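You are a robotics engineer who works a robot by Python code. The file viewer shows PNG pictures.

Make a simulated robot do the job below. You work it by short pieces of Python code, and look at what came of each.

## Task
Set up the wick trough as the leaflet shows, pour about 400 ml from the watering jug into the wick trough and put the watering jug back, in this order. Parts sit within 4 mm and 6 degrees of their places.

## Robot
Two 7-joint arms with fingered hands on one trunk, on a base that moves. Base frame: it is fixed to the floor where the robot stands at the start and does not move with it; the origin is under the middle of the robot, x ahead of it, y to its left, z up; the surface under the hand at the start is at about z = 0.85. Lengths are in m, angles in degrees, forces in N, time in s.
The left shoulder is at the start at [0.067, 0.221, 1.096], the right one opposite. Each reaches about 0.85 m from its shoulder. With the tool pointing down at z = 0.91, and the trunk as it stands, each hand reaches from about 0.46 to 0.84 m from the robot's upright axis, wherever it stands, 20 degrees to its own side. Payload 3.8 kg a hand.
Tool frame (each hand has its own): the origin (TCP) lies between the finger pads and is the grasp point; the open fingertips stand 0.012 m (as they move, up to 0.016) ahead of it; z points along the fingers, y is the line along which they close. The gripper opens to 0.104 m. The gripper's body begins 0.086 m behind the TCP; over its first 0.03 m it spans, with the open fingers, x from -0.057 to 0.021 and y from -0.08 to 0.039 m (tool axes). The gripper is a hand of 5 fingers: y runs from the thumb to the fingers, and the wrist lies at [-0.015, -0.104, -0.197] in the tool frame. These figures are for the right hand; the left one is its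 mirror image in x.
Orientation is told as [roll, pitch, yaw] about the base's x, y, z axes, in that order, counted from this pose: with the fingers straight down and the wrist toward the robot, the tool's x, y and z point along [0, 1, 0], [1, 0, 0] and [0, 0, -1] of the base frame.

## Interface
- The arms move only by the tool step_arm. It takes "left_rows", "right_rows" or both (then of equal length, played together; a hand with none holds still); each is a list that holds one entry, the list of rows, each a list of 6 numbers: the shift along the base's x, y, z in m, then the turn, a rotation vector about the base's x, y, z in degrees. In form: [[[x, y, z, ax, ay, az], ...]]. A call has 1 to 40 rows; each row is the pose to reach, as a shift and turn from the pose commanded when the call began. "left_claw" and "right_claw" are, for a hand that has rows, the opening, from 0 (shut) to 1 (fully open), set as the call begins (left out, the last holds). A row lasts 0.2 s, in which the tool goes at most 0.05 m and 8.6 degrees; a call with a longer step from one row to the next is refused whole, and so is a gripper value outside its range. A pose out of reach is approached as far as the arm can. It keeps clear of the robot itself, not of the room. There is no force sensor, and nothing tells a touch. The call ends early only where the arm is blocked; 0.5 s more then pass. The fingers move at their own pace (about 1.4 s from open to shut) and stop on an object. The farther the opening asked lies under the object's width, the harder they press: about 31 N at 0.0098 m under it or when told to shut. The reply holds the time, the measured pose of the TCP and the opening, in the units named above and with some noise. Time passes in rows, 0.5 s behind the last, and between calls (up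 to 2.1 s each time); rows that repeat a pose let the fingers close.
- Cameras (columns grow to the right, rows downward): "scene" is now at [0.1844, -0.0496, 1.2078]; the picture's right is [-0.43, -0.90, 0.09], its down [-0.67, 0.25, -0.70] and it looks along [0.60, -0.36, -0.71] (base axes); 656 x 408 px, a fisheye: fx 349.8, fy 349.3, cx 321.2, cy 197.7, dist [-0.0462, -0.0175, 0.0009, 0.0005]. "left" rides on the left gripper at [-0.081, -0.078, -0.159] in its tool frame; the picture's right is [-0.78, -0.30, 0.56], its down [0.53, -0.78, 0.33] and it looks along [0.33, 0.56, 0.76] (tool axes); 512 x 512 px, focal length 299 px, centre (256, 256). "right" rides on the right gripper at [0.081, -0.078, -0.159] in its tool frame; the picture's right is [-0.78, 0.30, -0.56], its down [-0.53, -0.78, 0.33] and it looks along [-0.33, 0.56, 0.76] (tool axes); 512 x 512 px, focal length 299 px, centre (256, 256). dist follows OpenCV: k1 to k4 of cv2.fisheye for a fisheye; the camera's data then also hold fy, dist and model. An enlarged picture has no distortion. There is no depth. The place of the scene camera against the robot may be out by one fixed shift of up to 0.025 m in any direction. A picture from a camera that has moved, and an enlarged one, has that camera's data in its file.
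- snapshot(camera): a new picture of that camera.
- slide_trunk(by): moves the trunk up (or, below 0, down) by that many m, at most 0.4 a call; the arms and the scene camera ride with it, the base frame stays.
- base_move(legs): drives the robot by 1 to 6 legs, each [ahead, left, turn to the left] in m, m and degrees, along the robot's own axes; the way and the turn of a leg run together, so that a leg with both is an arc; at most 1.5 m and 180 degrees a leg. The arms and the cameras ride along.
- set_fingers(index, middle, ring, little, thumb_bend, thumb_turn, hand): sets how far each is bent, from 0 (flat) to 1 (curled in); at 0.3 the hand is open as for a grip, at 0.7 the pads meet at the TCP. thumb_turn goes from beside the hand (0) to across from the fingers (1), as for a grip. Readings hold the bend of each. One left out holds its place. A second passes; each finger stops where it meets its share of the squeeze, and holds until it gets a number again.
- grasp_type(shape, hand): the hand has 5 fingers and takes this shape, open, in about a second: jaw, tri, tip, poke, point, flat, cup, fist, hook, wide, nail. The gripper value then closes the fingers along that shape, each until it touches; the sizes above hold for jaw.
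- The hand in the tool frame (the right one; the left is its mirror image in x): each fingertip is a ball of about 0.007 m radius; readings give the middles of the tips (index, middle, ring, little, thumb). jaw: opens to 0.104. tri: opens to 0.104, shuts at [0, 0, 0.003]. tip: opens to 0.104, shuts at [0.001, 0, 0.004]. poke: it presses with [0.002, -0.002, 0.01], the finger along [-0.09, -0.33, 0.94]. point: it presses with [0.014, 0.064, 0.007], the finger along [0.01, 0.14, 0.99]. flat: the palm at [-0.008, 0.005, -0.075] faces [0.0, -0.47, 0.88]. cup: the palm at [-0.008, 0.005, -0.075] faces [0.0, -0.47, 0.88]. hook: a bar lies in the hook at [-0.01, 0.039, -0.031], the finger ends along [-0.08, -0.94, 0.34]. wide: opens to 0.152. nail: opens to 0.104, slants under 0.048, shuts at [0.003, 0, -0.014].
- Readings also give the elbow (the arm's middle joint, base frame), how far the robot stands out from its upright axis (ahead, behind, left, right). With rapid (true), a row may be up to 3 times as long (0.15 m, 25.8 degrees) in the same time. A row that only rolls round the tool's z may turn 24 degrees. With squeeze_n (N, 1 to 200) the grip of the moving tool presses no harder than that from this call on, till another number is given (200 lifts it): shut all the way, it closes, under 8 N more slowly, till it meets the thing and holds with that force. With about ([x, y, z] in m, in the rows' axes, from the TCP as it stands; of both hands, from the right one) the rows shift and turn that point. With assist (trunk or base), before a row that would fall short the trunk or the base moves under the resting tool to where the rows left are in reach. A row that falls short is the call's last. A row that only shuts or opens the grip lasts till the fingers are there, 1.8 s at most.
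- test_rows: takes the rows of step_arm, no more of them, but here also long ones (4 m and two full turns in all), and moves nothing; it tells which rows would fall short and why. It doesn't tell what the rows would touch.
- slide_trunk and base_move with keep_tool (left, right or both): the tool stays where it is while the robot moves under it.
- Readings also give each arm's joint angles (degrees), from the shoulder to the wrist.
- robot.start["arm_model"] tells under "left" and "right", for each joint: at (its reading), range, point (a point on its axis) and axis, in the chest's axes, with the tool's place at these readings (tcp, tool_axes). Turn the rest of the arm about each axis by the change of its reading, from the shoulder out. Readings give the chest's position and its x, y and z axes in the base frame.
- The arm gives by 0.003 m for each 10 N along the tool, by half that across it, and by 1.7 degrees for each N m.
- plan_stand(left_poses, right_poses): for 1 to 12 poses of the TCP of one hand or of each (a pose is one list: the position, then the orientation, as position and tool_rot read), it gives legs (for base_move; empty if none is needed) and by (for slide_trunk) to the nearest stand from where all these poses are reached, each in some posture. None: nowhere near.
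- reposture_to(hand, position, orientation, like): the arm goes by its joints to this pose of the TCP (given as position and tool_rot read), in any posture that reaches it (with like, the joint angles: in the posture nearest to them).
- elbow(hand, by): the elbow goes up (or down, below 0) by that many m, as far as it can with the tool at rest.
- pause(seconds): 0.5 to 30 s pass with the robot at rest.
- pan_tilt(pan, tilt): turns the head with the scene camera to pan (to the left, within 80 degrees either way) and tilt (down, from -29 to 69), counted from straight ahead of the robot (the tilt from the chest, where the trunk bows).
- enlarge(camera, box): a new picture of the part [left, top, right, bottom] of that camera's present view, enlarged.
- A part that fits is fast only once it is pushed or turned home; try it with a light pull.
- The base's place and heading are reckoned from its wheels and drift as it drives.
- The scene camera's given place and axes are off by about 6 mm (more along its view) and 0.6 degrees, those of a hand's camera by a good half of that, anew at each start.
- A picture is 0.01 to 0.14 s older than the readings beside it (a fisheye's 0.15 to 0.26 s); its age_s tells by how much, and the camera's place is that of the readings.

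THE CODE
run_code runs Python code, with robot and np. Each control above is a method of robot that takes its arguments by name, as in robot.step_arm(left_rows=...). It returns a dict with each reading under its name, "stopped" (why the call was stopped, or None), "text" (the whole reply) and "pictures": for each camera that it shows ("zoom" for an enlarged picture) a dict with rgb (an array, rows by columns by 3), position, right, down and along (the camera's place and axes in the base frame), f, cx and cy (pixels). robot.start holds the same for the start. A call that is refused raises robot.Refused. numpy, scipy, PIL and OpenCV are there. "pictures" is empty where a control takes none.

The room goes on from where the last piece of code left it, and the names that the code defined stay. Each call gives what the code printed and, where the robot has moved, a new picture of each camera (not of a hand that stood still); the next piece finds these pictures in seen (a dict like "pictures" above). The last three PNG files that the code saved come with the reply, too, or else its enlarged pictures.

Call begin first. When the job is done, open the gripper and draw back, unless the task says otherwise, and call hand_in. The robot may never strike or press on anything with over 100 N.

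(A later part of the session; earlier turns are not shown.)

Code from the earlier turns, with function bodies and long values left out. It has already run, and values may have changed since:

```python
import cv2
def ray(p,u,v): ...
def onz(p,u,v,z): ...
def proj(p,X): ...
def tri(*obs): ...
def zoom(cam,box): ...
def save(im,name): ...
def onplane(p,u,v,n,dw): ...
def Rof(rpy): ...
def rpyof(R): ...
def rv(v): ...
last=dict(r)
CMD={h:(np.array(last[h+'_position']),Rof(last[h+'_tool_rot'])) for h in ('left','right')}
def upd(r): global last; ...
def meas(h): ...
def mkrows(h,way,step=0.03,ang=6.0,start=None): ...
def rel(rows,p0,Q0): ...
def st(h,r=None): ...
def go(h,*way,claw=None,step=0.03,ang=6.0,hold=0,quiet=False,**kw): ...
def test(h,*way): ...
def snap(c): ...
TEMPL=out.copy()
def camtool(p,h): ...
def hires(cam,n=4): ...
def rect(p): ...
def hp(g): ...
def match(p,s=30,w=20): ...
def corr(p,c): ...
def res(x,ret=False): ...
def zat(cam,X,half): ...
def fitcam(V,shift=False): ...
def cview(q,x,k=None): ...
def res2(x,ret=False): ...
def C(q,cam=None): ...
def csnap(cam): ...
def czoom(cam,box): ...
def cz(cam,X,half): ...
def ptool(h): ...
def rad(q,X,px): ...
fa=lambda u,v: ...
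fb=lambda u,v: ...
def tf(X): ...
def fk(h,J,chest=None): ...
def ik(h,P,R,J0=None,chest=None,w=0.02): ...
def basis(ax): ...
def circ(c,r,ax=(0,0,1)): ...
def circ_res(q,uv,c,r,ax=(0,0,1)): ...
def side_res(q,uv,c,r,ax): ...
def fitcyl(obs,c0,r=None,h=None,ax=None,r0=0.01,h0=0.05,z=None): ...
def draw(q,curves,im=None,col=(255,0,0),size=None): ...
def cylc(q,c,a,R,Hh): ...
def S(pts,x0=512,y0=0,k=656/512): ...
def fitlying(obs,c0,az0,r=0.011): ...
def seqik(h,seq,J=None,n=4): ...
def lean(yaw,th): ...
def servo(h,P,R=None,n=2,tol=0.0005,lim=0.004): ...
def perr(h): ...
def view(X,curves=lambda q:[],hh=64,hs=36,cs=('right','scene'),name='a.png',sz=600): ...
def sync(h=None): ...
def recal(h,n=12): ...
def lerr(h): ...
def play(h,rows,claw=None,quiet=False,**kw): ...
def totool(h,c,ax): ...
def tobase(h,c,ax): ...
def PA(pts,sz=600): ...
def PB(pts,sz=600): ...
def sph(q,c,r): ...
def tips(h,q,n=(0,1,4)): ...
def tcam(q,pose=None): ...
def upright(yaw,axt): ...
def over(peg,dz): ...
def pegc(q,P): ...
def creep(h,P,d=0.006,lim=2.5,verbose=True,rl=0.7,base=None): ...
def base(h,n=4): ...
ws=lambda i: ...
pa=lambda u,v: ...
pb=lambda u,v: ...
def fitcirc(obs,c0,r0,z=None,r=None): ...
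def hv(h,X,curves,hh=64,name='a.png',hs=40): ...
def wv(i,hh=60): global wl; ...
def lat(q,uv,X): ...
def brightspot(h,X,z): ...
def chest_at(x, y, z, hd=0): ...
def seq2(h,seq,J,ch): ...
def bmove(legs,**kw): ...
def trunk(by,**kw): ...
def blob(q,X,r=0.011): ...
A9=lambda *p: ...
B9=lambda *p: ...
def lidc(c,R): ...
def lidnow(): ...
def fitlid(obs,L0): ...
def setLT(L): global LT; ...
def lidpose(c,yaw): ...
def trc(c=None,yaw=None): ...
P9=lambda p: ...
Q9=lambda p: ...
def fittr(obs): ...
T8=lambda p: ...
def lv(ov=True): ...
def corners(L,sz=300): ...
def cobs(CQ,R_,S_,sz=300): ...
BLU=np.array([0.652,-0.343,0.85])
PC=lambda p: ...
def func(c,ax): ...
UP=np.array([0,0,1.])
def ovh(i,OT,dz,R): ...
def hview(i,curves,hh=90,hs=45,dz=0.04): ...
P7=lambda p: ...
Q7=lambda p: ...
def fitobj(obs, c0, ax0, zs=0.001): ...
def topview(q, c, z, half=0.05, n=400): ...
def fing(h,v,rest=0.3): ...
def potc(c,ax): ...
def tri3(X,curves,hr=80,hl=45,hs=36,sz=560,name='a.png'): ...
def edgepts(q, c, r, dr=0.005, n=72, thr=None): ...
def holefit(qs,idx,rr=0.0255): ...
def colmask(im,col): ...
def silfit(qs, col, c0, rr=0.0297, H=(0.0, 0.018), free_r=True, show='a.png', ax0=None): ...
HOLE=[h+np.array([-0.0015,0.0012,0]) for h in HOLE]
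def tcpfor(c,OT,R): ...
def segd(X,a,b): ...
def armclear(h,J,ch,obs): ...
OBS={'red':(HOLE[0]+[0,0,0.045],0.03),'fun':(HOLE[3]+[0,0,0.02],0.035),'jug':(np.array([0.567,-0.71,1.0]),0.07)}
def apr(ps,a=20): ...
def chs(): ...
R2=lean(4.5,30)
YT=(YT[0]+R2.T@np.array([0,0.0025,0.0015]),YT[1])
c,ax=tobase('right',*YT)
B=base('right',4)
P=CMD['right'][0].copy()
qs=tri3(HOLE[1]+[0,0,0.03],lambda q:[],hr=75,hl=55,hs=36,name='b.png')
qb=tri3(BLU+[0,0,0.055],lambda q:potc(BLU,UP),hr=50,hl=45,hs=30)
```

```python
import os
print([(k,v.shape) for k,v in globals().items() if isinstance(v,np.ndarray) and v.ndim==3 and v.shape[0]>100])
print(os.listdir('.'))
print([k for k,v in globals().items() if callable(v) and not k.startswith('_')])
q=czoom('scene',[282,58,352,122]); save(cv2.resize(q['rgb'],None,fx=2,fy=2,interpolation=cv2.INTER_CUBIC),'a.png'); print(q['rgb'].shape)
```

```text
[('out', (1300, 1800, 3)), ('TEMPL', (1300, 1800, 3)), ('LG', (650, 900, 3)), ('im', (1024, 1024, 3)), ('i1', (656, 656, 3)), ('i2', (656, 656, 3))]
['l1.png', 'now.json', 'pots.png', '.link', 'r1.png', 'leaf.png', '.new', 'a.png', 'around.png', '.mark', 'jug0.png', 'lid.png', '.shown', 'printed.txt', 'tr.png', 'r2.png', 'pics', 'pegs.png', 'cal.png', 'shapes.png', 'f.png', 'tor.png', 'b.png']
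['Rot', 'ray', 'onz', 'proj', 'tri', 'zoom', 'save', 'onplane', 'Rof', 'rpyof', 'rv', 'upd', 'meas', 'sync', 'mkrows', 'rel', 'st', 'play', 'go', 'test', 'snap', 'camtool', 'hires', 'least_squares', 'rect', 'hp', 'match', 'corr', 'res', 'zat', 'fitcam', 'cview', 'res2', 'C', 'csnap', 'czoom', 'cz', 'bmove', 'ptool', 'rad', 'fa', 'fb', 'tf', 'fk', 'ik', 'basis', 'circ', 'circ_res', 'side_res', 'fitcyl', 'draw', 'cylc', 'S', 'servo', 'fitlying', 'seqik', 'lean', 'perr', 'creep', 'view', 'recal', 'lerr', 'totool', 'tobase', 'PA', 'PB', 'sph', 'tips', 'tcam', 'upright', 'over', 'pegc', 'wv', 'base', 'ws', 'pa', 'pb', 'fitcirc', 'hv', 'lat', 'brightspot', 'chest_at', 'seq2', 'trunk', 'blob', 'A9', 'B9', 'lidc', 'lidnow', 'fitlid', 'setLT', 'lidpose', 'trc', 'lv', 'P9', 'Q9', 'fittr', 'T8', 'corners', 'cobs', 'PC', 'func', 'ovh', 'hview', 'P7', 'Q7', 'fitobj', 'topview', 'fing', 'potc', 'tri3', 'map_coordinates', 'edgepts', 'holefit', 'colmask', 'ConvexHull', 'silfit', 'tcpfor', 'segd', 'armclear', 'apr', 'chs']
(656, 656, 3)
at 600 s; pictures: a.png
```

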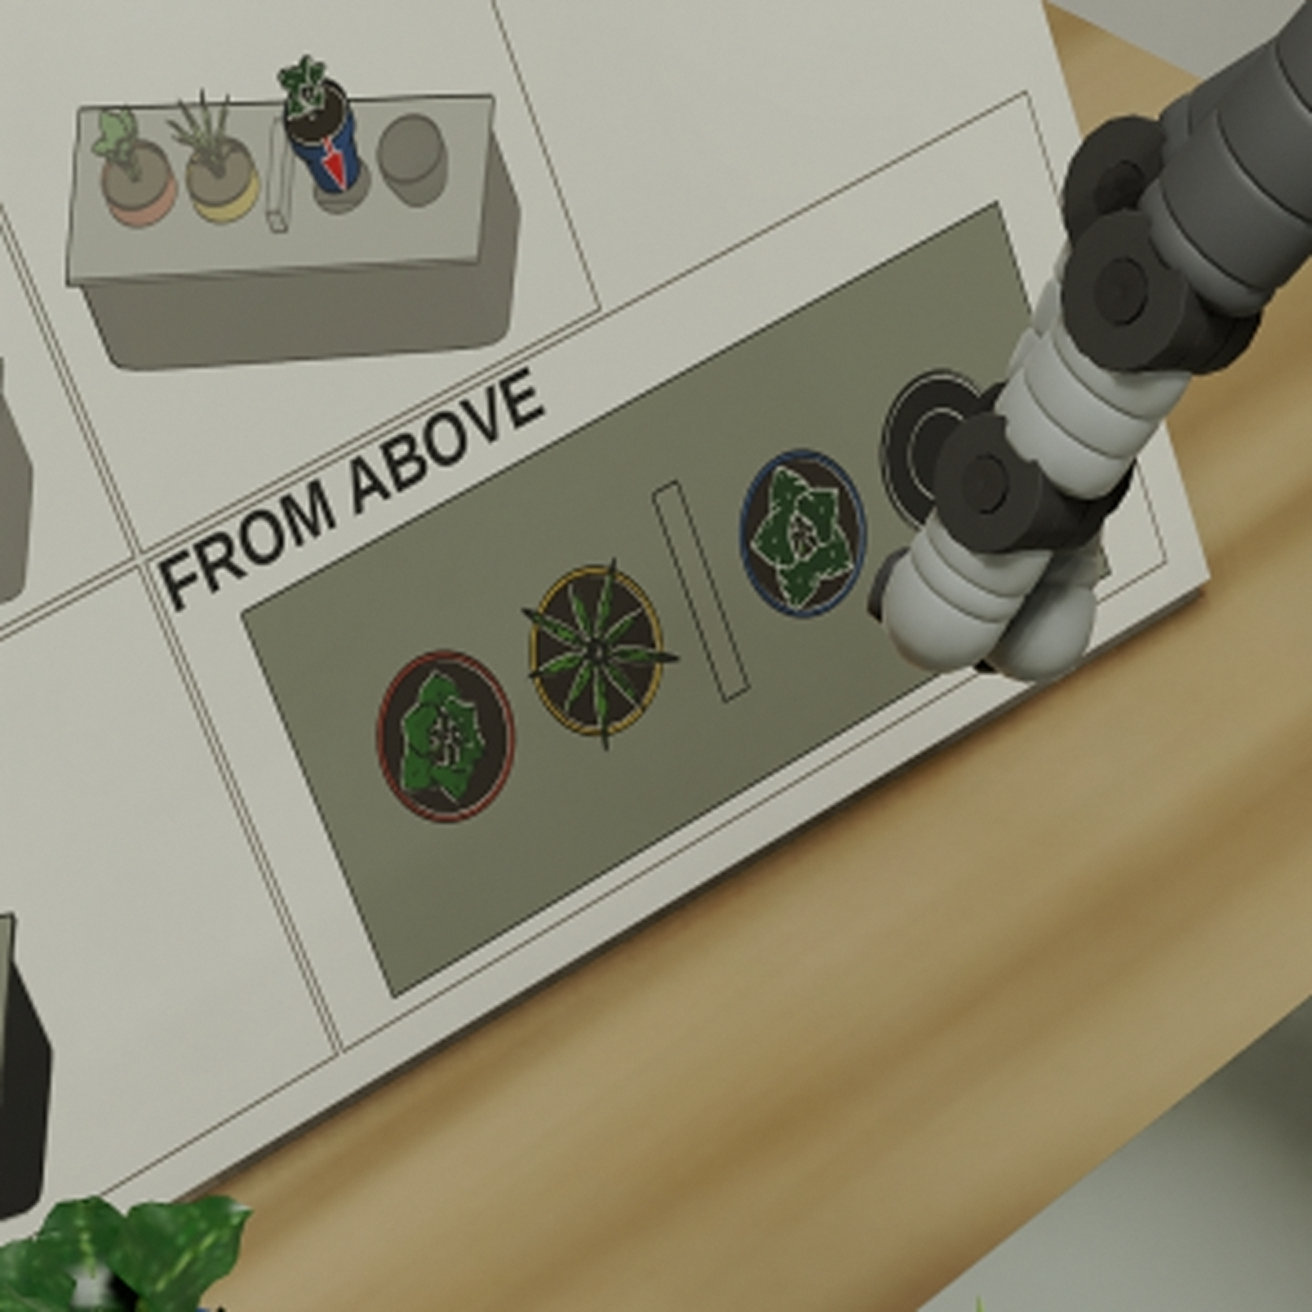

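```python
BLU=np.array([0.651,-0.341,0.8495])
way=[((0.55,-0.40,1.13),lean(4,25)),((0.655,-0.39,1.08),lean(0,20))]
r=test('right',*way)
if 'every row' in r['text']:
    go('right',*way,step=0.02,hold=2)
    a=tcam(cz('right',BLU+[0,0,0.07],50))
    save(np.hstack([cv2.resize(TEMPL[800:1300,900:1800],(1080,600),interpolation=cv2.INTER_CUBIC),draw(a,potc(BLU,UP)[2:],cv2.resize(a['rgb'],(600,600)))]),'a.png')
```

```text
every row is in reach
right fingertips at the last pose, as now bent (base frame): [[0.711, -0.38, 1.081], [0.712, -0.397, 1.075], [0.648, -0.432, 1.125], [0.647, -0.445, 1.127], [0.598, -0.389, 1.08]]
right pos [0.6541, -0.3911, 1.0821] rot [20.2, 0.0, -0.1] w 0.0953 err mm [-0.9 -1.1  2.1] J [61.5, 73.6, -67.2, 90.5, 90.4, -44.1, 18.9] elb [0.2288, -0.5345, 1.2973] stop None t 602.4
at 602 s; pictures: scene, right, a.png
```

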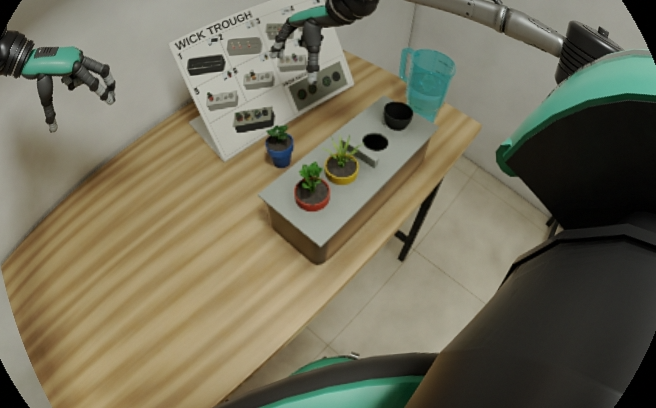

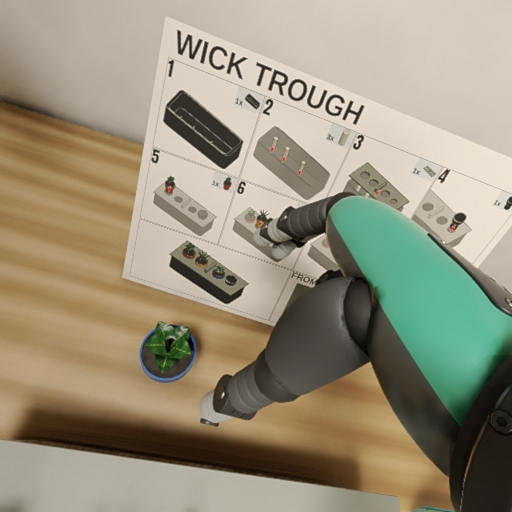

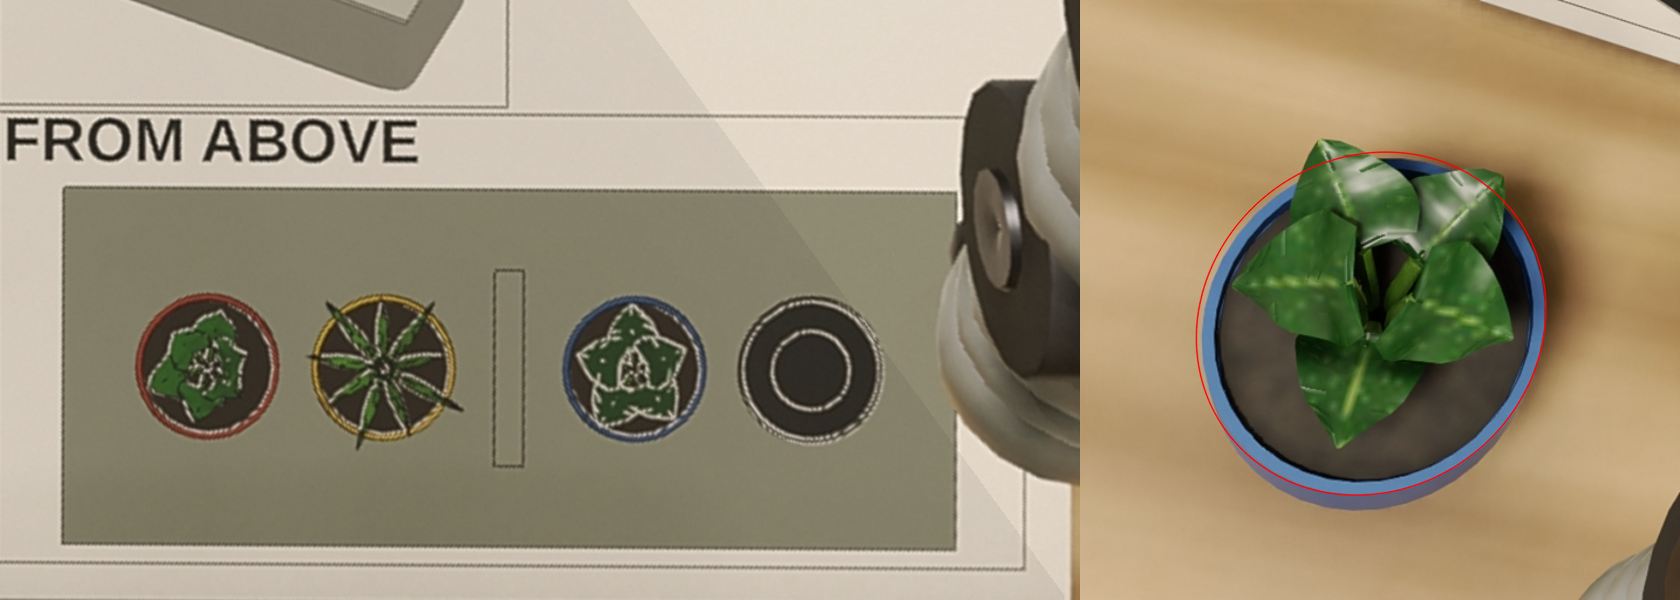

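```python
sc=a['rgb'].shape[0]/600
B0=BLU+onz(a,(1375-1080)*sc,326*sc,0.9105)-onz(a,(1372-1080)*sc,323.5*sc,0.9105); print(B0)
# heights of leaf tips by two views
pr=[(1339,447),(1233,288),(1322,140),(1504,178),(1511,338)]
q0=qb[0]; s0=q0['rgb'].shape[0]/560
p0=[(257,291),(185,180),(232,122),(355,158),(362,226)]
tg=[93,24,-52,-126,155]
for u,v,t in zip(pr,p0,tg):
    d1=np.ravel(ray(a,(u[0]-1080)*sc,u[1]*sc)); d2=np.ravel(ray(q0,v[0]*s0,v[1]*s0)); A=np.zeros((3,3)); bb=np.zeros(3)
    for o,d in ((a['position'],d1[-3:]),(q0['position'],d2[-3:])):
        d=d/np.linalg.norm(d); M=np.eye(3)-np.outer(d,d); A+=M; bb+=M@o
    X=np.linalg.solve(A,bb)-B0; az=np.degrees(np.arctan2(X[1],X[0])); print((X*1000).round(),round(az),'turn',round((t-80.45-az)%360,1))
J=np.array(last['right_joint angles']); ch=chs()
OBS['yel']=(HOLE[1]+[0,0,0.055],0.04)
def seq3(seq,J,ch,h='right'):
    prev=CMD[h]
    for P,R in seq:
        R=Rof(R) if np.shape(R)==(3,) else R; mm=99; ee=0; cl={}
        for p_,Q_ in mkrows(h,[(P,R)],0.05,12,start=prev):
            J,e,m=ik(h,p_,Q_,J,ch); mm=min(mm,m); ee=max(ee,e)
            for k,v in armclear(h,J,ch,OBS).items(): cl[k]=min(cl.get(k,9),float(v[0]))
        prev=(np.array(P,float),R); print('  ',np.round(P,3),rpyof(R).round(),J.round(),ee,mm,cl)
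S1=np.array([0.56,-0.04,0.9075])
seq3([(B0+[0,0,0.16],lean(60,20)),(B0+[0,0,0.058],lean(60,20)),(B0+[0,0,0.2],lean(60,20)),((0.62,-0.15,1.05),lean(20,20)),(S1+[0,0,0.05],lean(-40,20)),(S1,lean(-40,20)),(S1+[0,0,0.12],lean(-40,20)),(S1+[0,0,0.12],lean(30,20)),(S1+[0,0,0.12],lean(100,20)),(S1,lean(100,20)),(S1+[0,0,0.2],lean(100,20)),((0.6,-0.4,1.12),lean(28,20)),(HOLE[2]+[0,0,0.017],lean(28,20))],J,ch)
```

```text
[ 0.6508 -0.3417  0.8495]
[-26.  -5.  86.] -170 turn 182.1
[-12.  20.  99.] 121 turn 182.4
[17. 21. 90.] 51 turn 176.8
[ 24. -10.  84.] -22 turn 175.8
[ -3. -22.  95.] -97 turn 171.6
   [ 0.651 -0.342  1.01 ] [20.  0. 60.] [ 65.  41. -63.  41. 112. -82. -62.] 0 33.2 {'red': 0.183, 'fun': 0.168, 'jug': 0.199, 'yel': 0.137}
   [ 0.651 -0.342  0.908] [20.  0. 60.] [ 63.  25. -62.  11. 111. -79. -81.] 7.4 9.0 {'red': 0.141, 'fun': 0.118, 'jug': 0.159, 'yel': 0.087}
   [ 0.651 -0.342  1.05 ] [20.  0. 60.] [ 67.  43. -61.  46. 111. -84. -57.] 0 23.6 {'red': 0.165, 'fun': 0.144, 'jug': 0.176, 'yel': 0.118}
   [ 0.62 -0.15  1.05] [20.  0. 20.] [ 57.  53. -67. 102.  69. -49.  32.] 0 42.0 {'red': 0.144, 'fun': 0.214, 'jug': 0.257, 'yel': 0.137}
   [ 0.56  -0.04   0.958] [ 20.   0. -40.] [ 38.  22. -71. 105.   2. -93. 115.] 0 21.7 {'red': 0.121, 'fun': 0.218, 'jug': 0.292, 'yel': 0.113}
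   [ 0.56  -0.04   0.908] [ 20.   0. -40.] [ 36.  21. -74.  98.  -2. -87. 118.] 0 28.3 {'red': 0.119, 'fun': 0.236, 'jug': 0.344, 'yel': 0.117}
   [ 0.56  -0.04   1.027] [ 20.   0. -40.] [  53.   24.  -77.  112.   15. -101.  120.] 0 14.4 {'red': 0.12, 'fun': 0.227, 'jug': 0.322, 'yel': 0.11}
   [ 0.56  -0.04   1.027] [20.  0. 30.] [ 63.  43. -80. 107.  61. -46.  42.] 0 24.2 {'red': 0.15, 'fun': 0.221, 'jug': 0.295, 'yel': 0.125}
   [ 0.56  -0.04   1.027] [ 20.   0. 100.] [ 67.  18. -72.  61. 107. -84. -56.] 0 30.9 {'red': 0.157, 'fun': 0.234, 'jug': 0.298, 'yel': 0.142}
   [ 0.56  -0.04   0.908] [ 20.   0. 100.] [ 60.   8. -75.  40. 105. -79. -72.] 0 31.0 {'red': 0.114, 'fun': 0.265, 'jug': 0.358, 'yel': 0.132}
   [ 0.56  -0.04   1.108] [ 20.   0. 100.] [ 73.  20. -70.  67. 110. -89. -48.] 0 26.1 {'red': 0.133, 'fun': 0.266, 'jug': 0.355, 'yel': 0.133}
   [ 0.6  -0.4   1.12] [20.  0. 28.] [ 60.  76. -60.  86. 115. -62. -21.] 0 29.7 {'red': 0.184, 'fun': 0.193, 'jug': 0.221, 'yel': 0.157}
   [ 0.504 -0.472  0.972] [20.  0. 28.] [ 41.  86. -70.  84. 139. -46. -54.] 0 25.0 {'red': 0.179, 'fun': 0.023, 'jug': 0.091, 'yel': 0.097}
at 602 s; pictures: none, as the robot has not moved
```

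```python
r=trunk(-0.05,keep_tool='both')
PS=50; RB=lean(PS,25); G=B0+[0,0,0.0565]
way=[(G+apr(PS,15)*0.14,RB),(G+apr(PS,15)*0.075,RB,0.012),(G+apr(PS,15)*0.045,RB,0.008)]
r=test('right',*[w[:2] for w in way],(G,RB))
if 'every row' in r['text']:
    go('right',*way,claw=0.88,hold=2)
    print(armclear('right',last['right_joint angles'],chs(),OBS))
    qs=tri3(B0+[0,0,0.06],lambda q:potc(B0,UP),hr=90,hl=60,hs=40)
```

```text
None [0.0939, -0.0398, 1.2859] [-0.358, 0.099]
every row is in reach
right fingertips at the last pose, as now bent (base frame): [[0.68, -0.292, 0.906], [0.693, -0.302, 0.899], [0.682, -0.376, 0.946], [0.692, -0.385, 0.948], [0.614, -0.384, 0.905]]
right pos [0.6603, -0.3492, 0.9516] rot [24.8, 0.0, 50.1] w 0.0903 err mm [ 0.6 -0.   2.1] J [64.6, 41.3, -62.7, 38.9, 115.1, -78.9, -55.6] elb [0.3509, -0.4339, 1.1873] stop None t 608.1
{'red': (np.float64(0.17), 'fore'), 'fun': (np.float64(0.126), 'fore'), 'jug': (np.float64(0.155), 'wr'), 'yel': (np.float64(0.106), 'fore')}
at 608 s; pictures: scene, right, a.png
```

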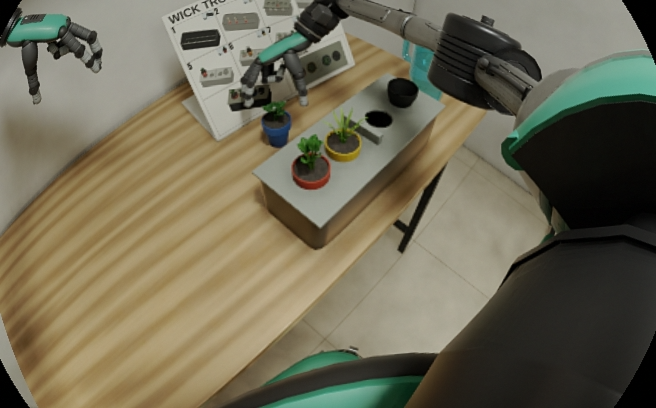

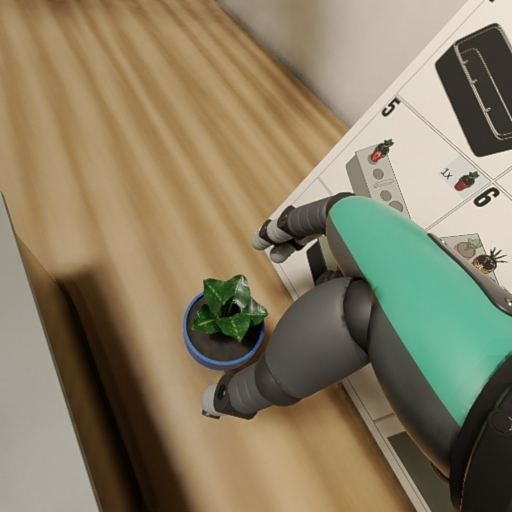

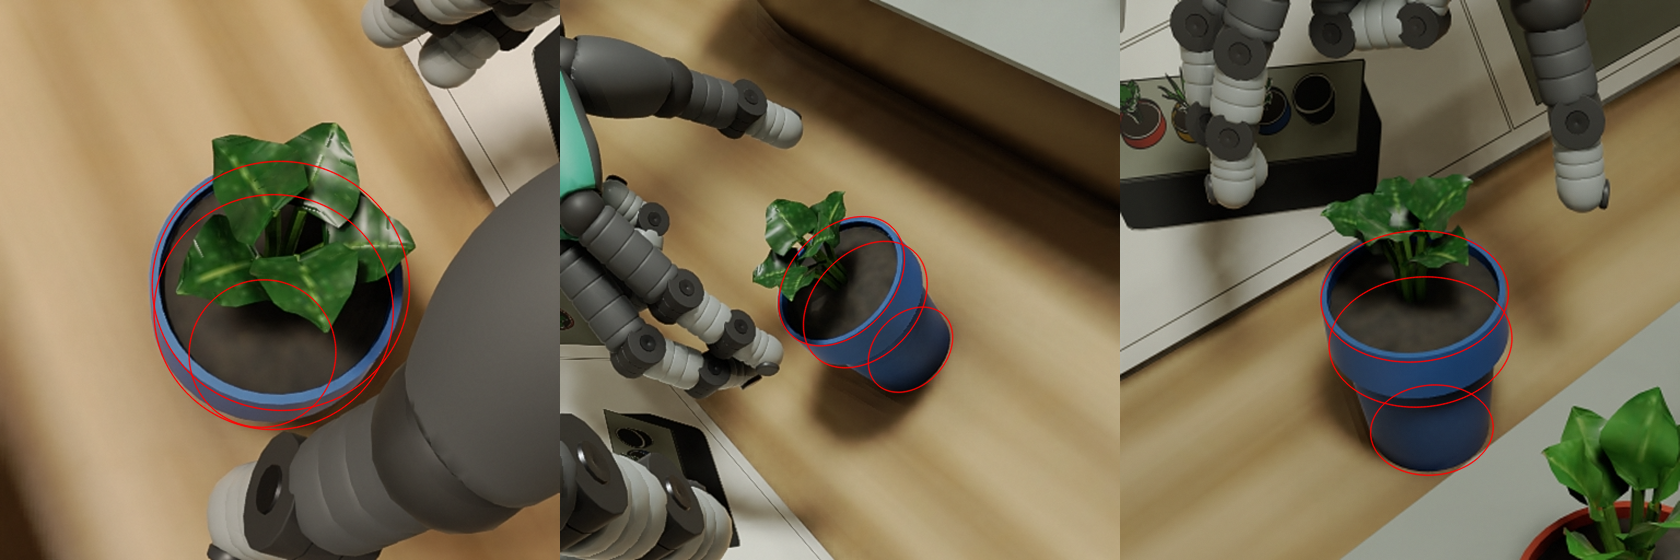

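```python
q=qs[0]; sc=q['rgb'].shape[0]/560
B0=B0+onz(q,277.5*sc,283*sc,0.9105)-onz(q,281*sc,285.5*sc,0.9105); print(B0); G=B0+[0,0,0.0562]
go('right',(G+apr(PS,15)*0.02,None,0.006),(G,None,0.003),hold=2)
go('right',(None,None),claw=0.65,hold=4)
qs=tri3(B0+[0,0,0.06],lambda q:potc(B0,UP),hr=100,hl=60,hs=40)
```

```text
[ 0.6502 -0.3408  0.8495]
right pos [0.6512, -0.3398, 0.9065] rot [24.8, 0.0, 50.1] w 0.0903 err mm [1.  1.  0.8] J [60.0, 39.5, -61.6, 37.6, 114.8, -75.6, -58.7] elb [0.3455, -0.4262, 1.1686] stop None t 611.0
right pos [0.6511, -0.3399, 0.9065] rot [24.8, 0.0, 50.1] w 0.0679 err mm [0.9 0.9 0.8] J [60.0, 39.5, -61.6, 37.6, 114.8, -75.6, -58.7] elb [0.3455, -0.4262, 1.1686] stop None t 612.8
at 613 s; pictures: scene, right, a.png
```

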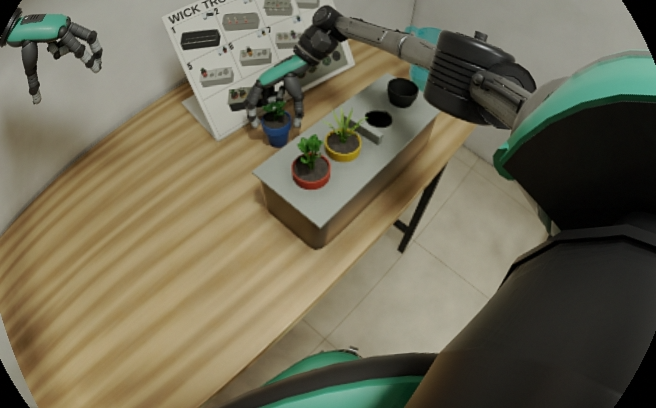

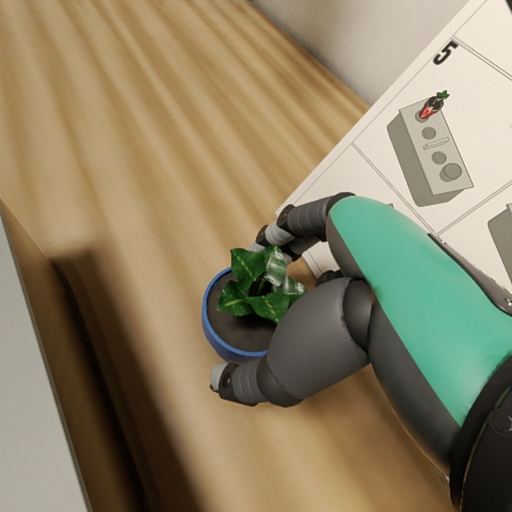

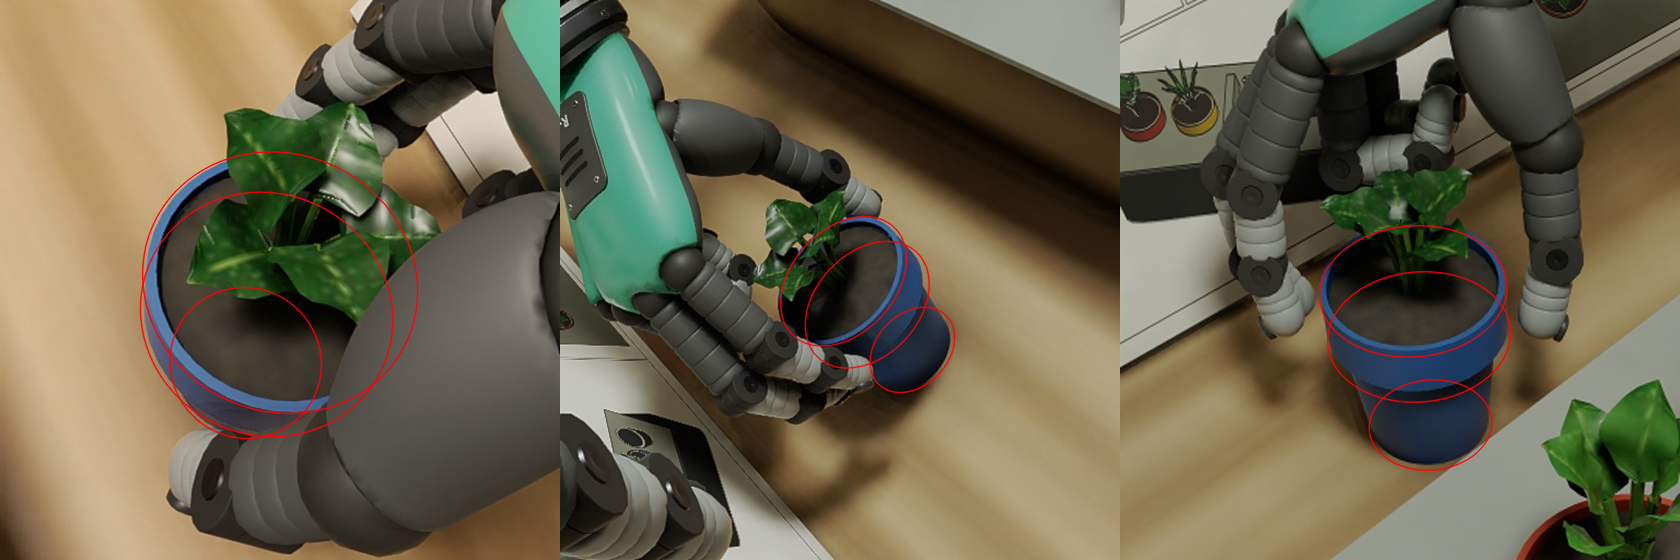

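```python
go('right',(None,None),claw=0.0,hold=7,squeeze_n=12)
BT=totool('right',B0,UP); S1=np.array([0.57,-0.04,0.8495]); RB2=lean(-43,25)
if 0.045<last['right_width']<0.062:
    go('right',(CMD['right'][0]+[0,0,0.02],None),step=0.005,hold=1)
    way=[(CMD['right'][0]+[0,0,0.09],None,0.015),((0.64,-0.16,1.03),lean(20,25)),(tcpfor(S1+[0,0,0.07],BT,RB2),RB2),(tcpfor(S1+[0,0,0.01],BT,RB2),RB2,0.008)]
    r=test('right',*[w[:2] for w in way])
    seq3([w[:2] if w[1] is not None else (w[0],CMD['right'][1]) for w in way],np.array(last['right_joint angles']),chs())
    wl=[((0.66,0.24,1.15),[0,0,-88])]
    r2=test('left',*wl)
    if 'every row' in r['text'] and 'every row' in r2['text']:
        go('left',*wl,hold=1)
        go('right',*way,step=0.02,ang=4.5,hold=2)
        upd(robot.pan_tilt(pan=-10,tilt=50))
        print(armclear('right',last['right_joint angles'],chs(),OBS))
        c,ax=tobase('right',*BT)
        qs=tri3(c+[0,0,0.05],lambda q:potc(c,ax),hr=100,hl=60,hs=40)
```

```text
right pos [0.6511, -0.3399, 0.9064] rot [24.8, 0.0, 50.1] w 0.0513 err mm [0.9 0.9 0.7] J [60.0, 39.5, -61.6, 37.6, 114.8, -75.6, -58.7] elb [0.3455, -0.4262, 1.1686] stop None t 615.4
right pos [0.6506, -0.3398, 0.9265] rot [24.8, -0.1, 49.9] w 0.0513 err mm [0.4 1.  0.8] J [60.4, 42.2, -61.0, 42.7, 114.4, -76.0, -55.2] elb [0.3362, -0.437, 1.1782] stop None t 616.8
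every row is in reach
right fingertips at the last pose, as now bent (base frame): [[0.601, -0.054, 0.916], [0.59, -0.066, 0.909], [0.534, -0.074, 0.965], [0.524, -0.082, 0.964], [0.546, -0.015, 0.913]]
   [ 0.65  -0.341  1.016] [25.  0. 50.] [ 66.  49. -60.  55. 114. -80. -44.] 0 34.7 {'red': 0.168, 'fun': 0.136, 'jug': 0.168, 'yel': 0.117}
   [ 0.64 -0.16  1.03] [25.  0. 20.] [ 63.  54. -67.  98.  81. -48.  27.] 0 45.7 {'red': 0.135, 'fun': 0.175, 'jug': 0.225, 'yel': 0.122}
   [ 0.57  -0.04   0.976] [ 25.   0. -43.] [ 54.  25. -78. 113.  12. -99. 126.] 0 16.0 {'red': 0.091, 'fun': 0.182, 'jug': 0.264, 'yel': 0.073}
   [ 0.57  -0.04   0.916] [ 25.   0. -43.] [ 50.  25. -83. 107.   8. -92. 130.] 0 19.5 {'red': 0.089, 'fun': 0.19, 'jug': 0.298, 'yel': 0.072}
every row is in reach
left fingertips at the last pose, as now bent (base frame): [[0.653, 0.184, 1.145], [0.67, 0.184, 1.145], [0.684, 0.248, 1.204], [0.695, 0.249, 1.211], [0.658, 0.298, 1.147]]
left pos [0.6618, 0.2399, 1.1498] rot [-0.1, 0.1, -87.8] w 0.0964 err mm [ 1.8 -0.1 -0.2] J [85.4, 46.7, -67.1, 59.7, 112.7, -93.5, -71.7] elb [0.3519, 0.3766, 1.2758] stop None t 619.3
right pos [0.5713, -0.0382, 0.9165] rot [24.5, 0.1, -42.9] w 0.0503 err mm [1.3 1.8 0.8] J [50.7, 24.8, -82.6, 106.5, 8.5, -92.2, 129.7] elb [0.3465, -0.3558, 1.1054] stop None t 627.3
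{'red': (np.float64(0.088), 'elb'), 'fun': (np.float64(0.192), 'elb'), 'jug': (np.float64(0.301), 'elb'), 'yel': (np.float64(0.072), 'elb')}
at 629 s; pictures: scene, right, left, a.png
```

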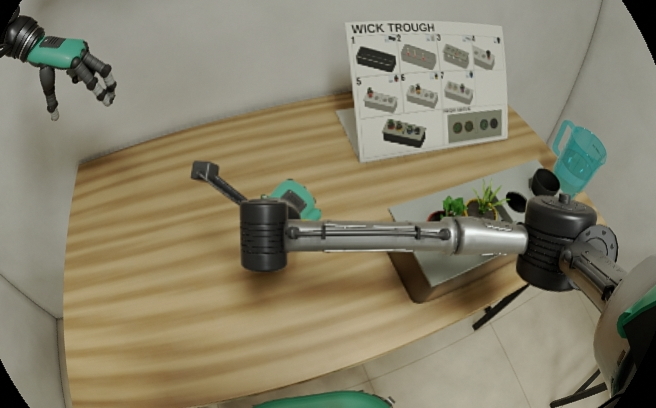

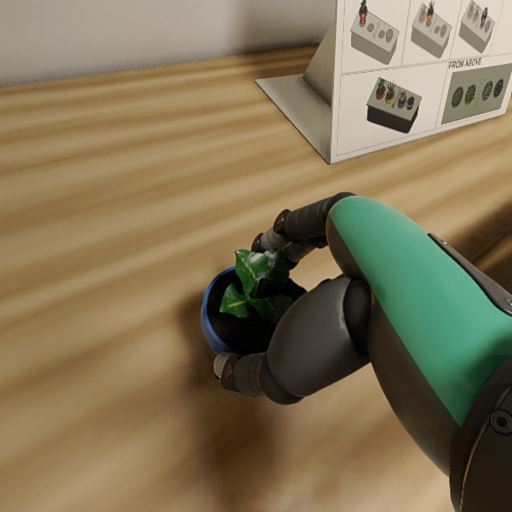

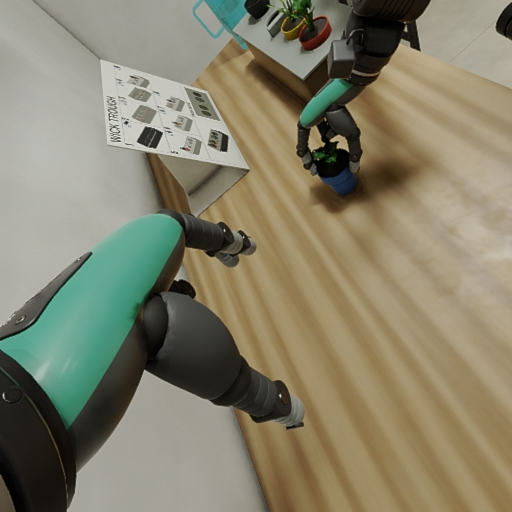

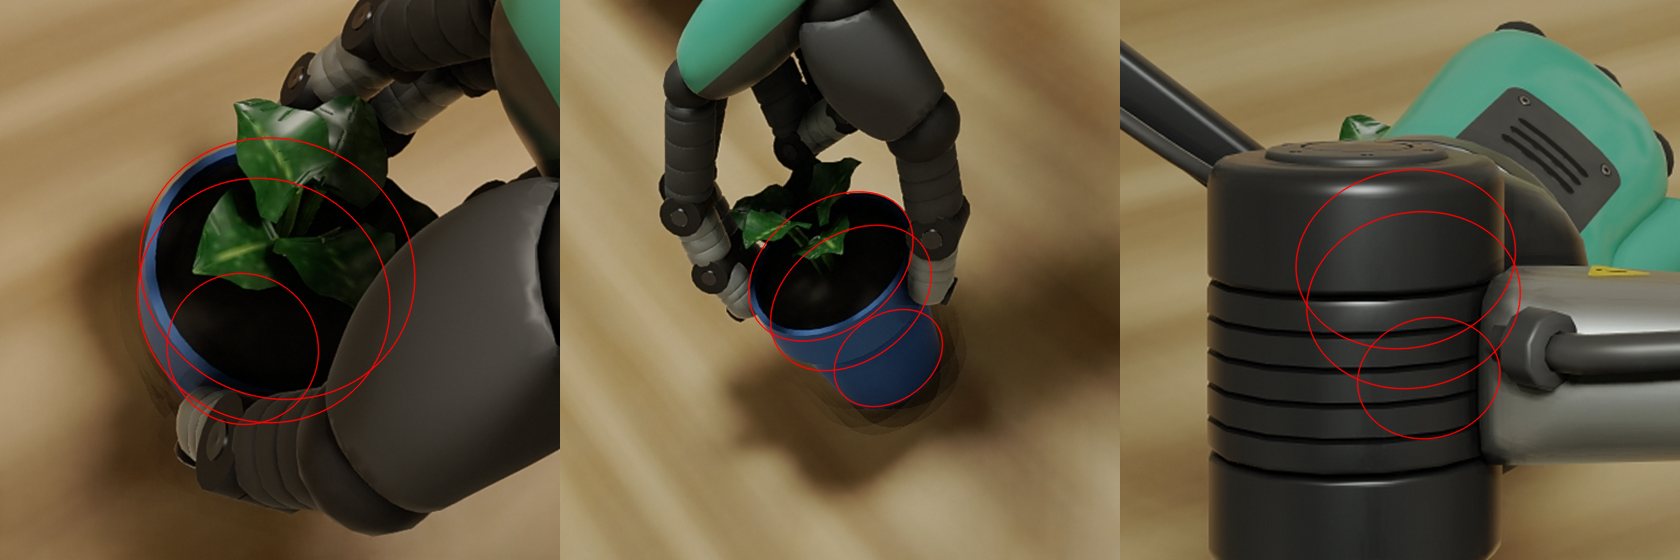

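```python
RB2=lean(-43,22); P=CMD['right'][0].copy()
go('right',(P-[0,0,0.003],RB2),step=0.002,ang=1.5,quiet=True)
go('right',(P-[0,0,0.0098],RB2),step=0.002,hold=2)
go('right',(None,None),claw=0.88,hold=7)
qs=tri3(S1+[0,0,0.05],lambda q:potc(S1,UP),hr=100,hl=60,hs=40,name='b.png')
P=CMD['right'][0].copy()
go('right',(P+apr(-43,15)*0.03,None,0.005),(P+apr(-43,15)*0.12,None,0.012),hold=1)
PS=108; RB=lean(PS,23); G=S1+[0,0,0.0562]
way=[(G+[0.02,-0.02,0.13],lean(30,23)),(G+apr(PS,15)*0.12,RB),(G+apr(PS,15)*0.085,RB,0.01)]
r=test('right',*[w[:2] for w in way],(G,RB))
if 'every row' in r['text']:
    go('right',*way,hold=2)
    qs=tri3(S1+[0,0,0.06],lambda q:potc(S1,UP),hr=80,hl=60,hs=40)
```

```text
right pos [0.571, -0.0407, 0.9059] rot [22.0, 0.0, -42.9] w 0.0503 err mm [ 1.  -0.7  0. ] J [50.6, 23.6, -82.7, 104.2, 9.4, -92.9, 127.9] elb [0.3468, -0.3509, 1.1069] stop None t 630.7
right pos [0.571, -0.0408, 0.9055] rot [21.9, 0.1, -42.9] w 0.0936 err mm [ 1.  -0.8 -0.4] J [50.6, 23.6, -82.7, 104.2, 9.5, -92.9, 127.9] elb [0.3468, -0.3509, 1.1069] stop None t 633.5
right pos [0.5493, -0.0624, 1.0221] rot [21.9, 0.1, -42.9] w 0.0936 err mm [0.5 0.3 0.3] J [56.9, 28.6, -74.0, 121.3, 19.2, -107.5, 123.4] elb [0.3591, -0.3743, 1.138] stop None t 636.8
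every row is in reach
right fingertips at the last pose, as now bent (base frame): [[0.545, 0.008, 0.906], [0.561, 0.013, 0.899], [0.615, -0.033, 0.947], [0.628, -0.03, 0.949], [0.587, -0.091, 0.903]]
right pos [0.5915, -0.0327, 0.9883] rot [23.0, 0.0, 108.1] w 0.0936 err mm [0.6 0.5 0.5] J [73.2, 2.0, -69.4, 34.1, 104.6, -97.1, -69.4] elb [0.4138, -0.2451, 1.2037] stop None t 643.3
at 643 s; pictures: scene, right, b.png, a.png
```

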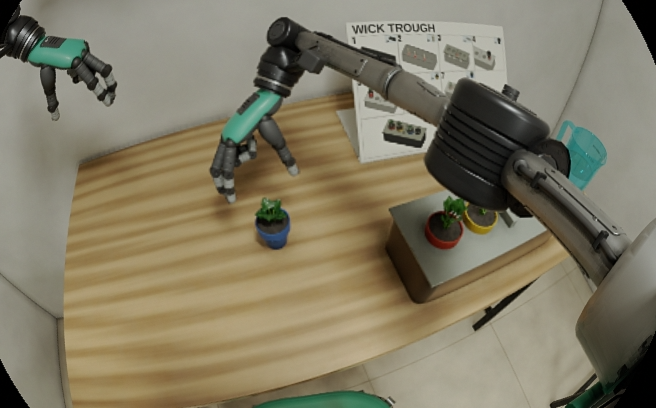

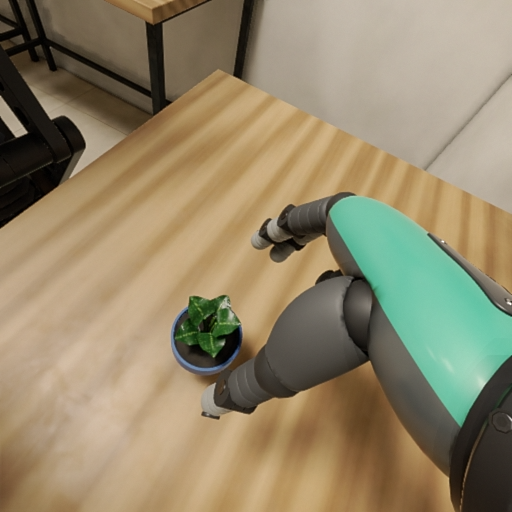

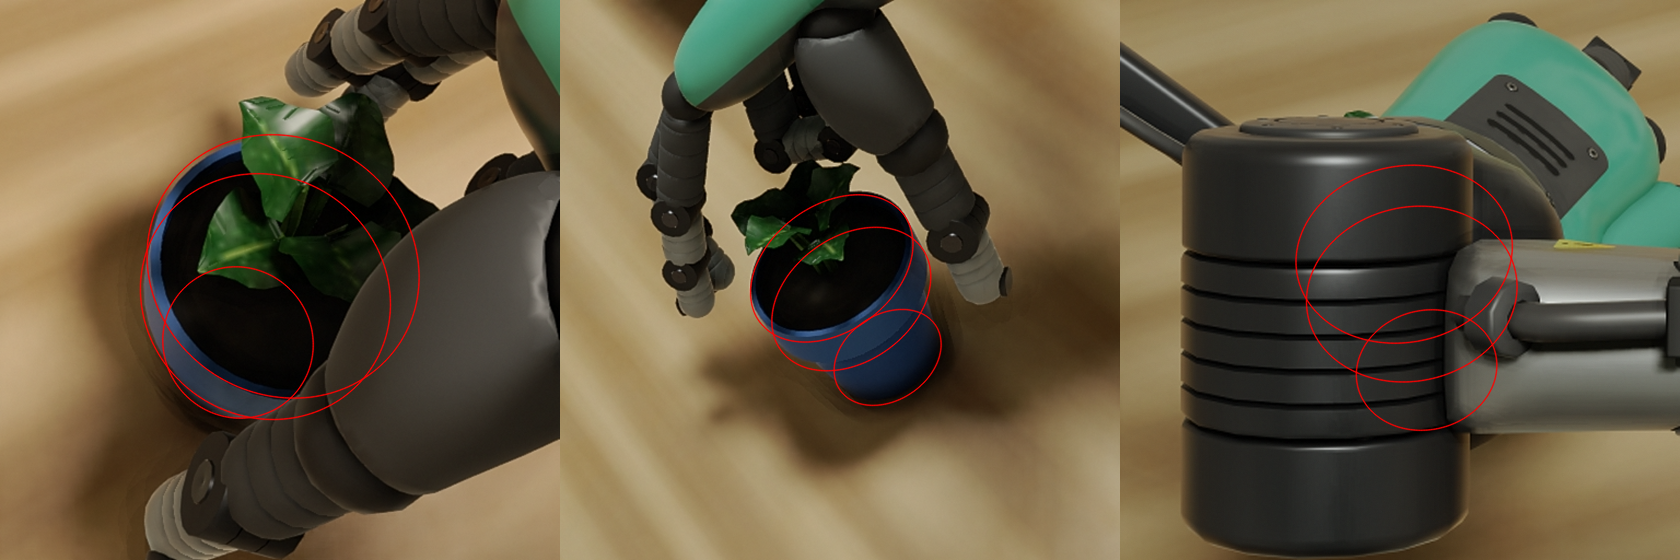

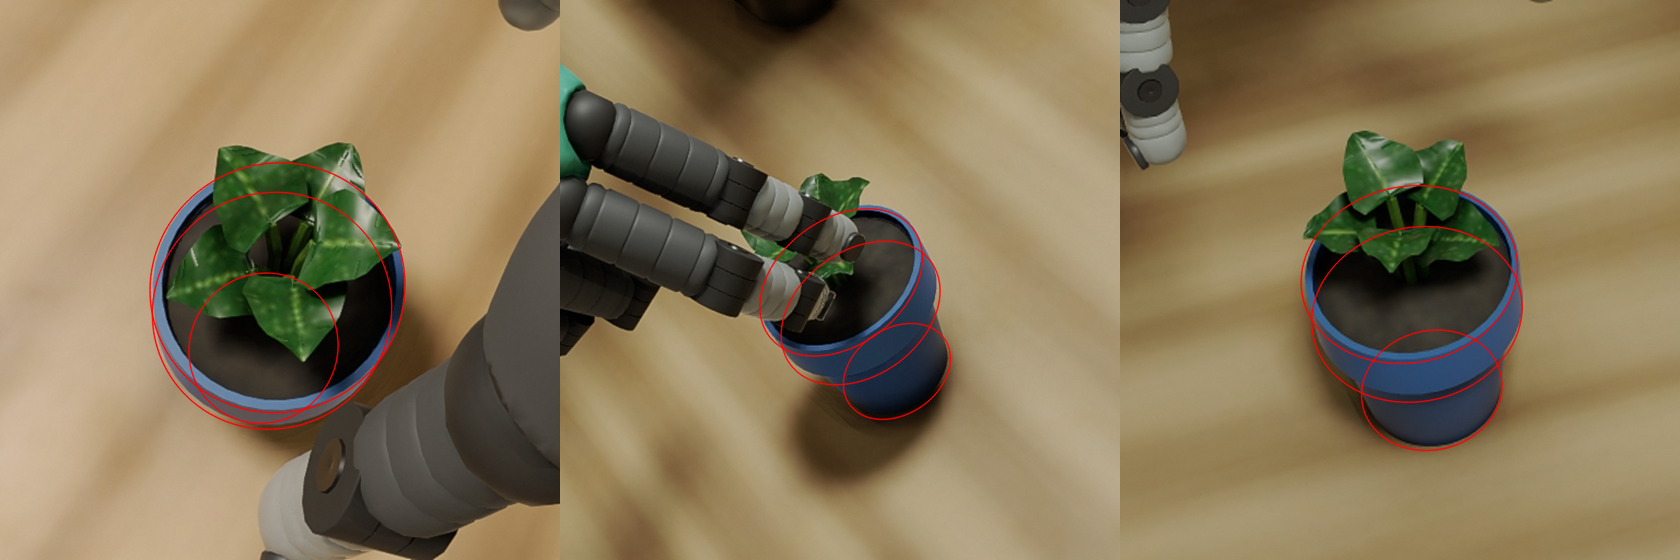

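```python
q=qs[0]; sc=q['rgb'].shape[0]/560
for uv,hh,t in [((352,143),86,93),((400,243),99,24),((304,361),90,-52),((167,297),84,-126),((219,148),95,155)]:
    X=onz(q,uv[0]*sc,uv[1]*sc,0.8495+hh/1000)-S1; az=np.degrees(np.arctan2(X[1],X[0])); print(round(az),round(np.hypot(*X[:2])*1000),'turn',round((t-80.45-az+180)%360-180,1))
G=S1+[0,0,0.0565]
go('right',(G+apr(PS,15)*0.04,None,0.01),(G+apr(PS,15)*0.02,None,0.006),(G,None,0.003),hold=2)
go('right',(None,None),claw=0.65,hold=4)
qs=tri3(S1+[0,0,0.06],lambda q:potc(S1,UP),hr=100,hl=60,hs=40)
```

```text
100 29 turn -87.5
31 22 turn -87.1
-44 25 turn -88.8
-118 27 turn -88.3
170 25 turn -95.5
right pos [0.5721, -0.0393, 0.9067] rot [23.0, 0.0, 108.1] w 0.0936 err mm [2.1 0.7 0.7] J [66.5, 2.5, -73.7, 32.8, 104.6, -90.6, -75.1] elb [0.4023, -0.2445, 1.1686] stop None t 647.0
right pos [0.5722, -0.0392, 0.9068] rot [23.0, 0.0, 108.1] w 0.0699 err mm [2.2 0.8 0.8] J [66.6, 2.5, -73.7, 32.8, 104.6, -90.6, -75.1] elb [0.4019, -0.2469, 1.1672] stop None t 649.0
at 649 s; pictures: scene, right, a.png
```

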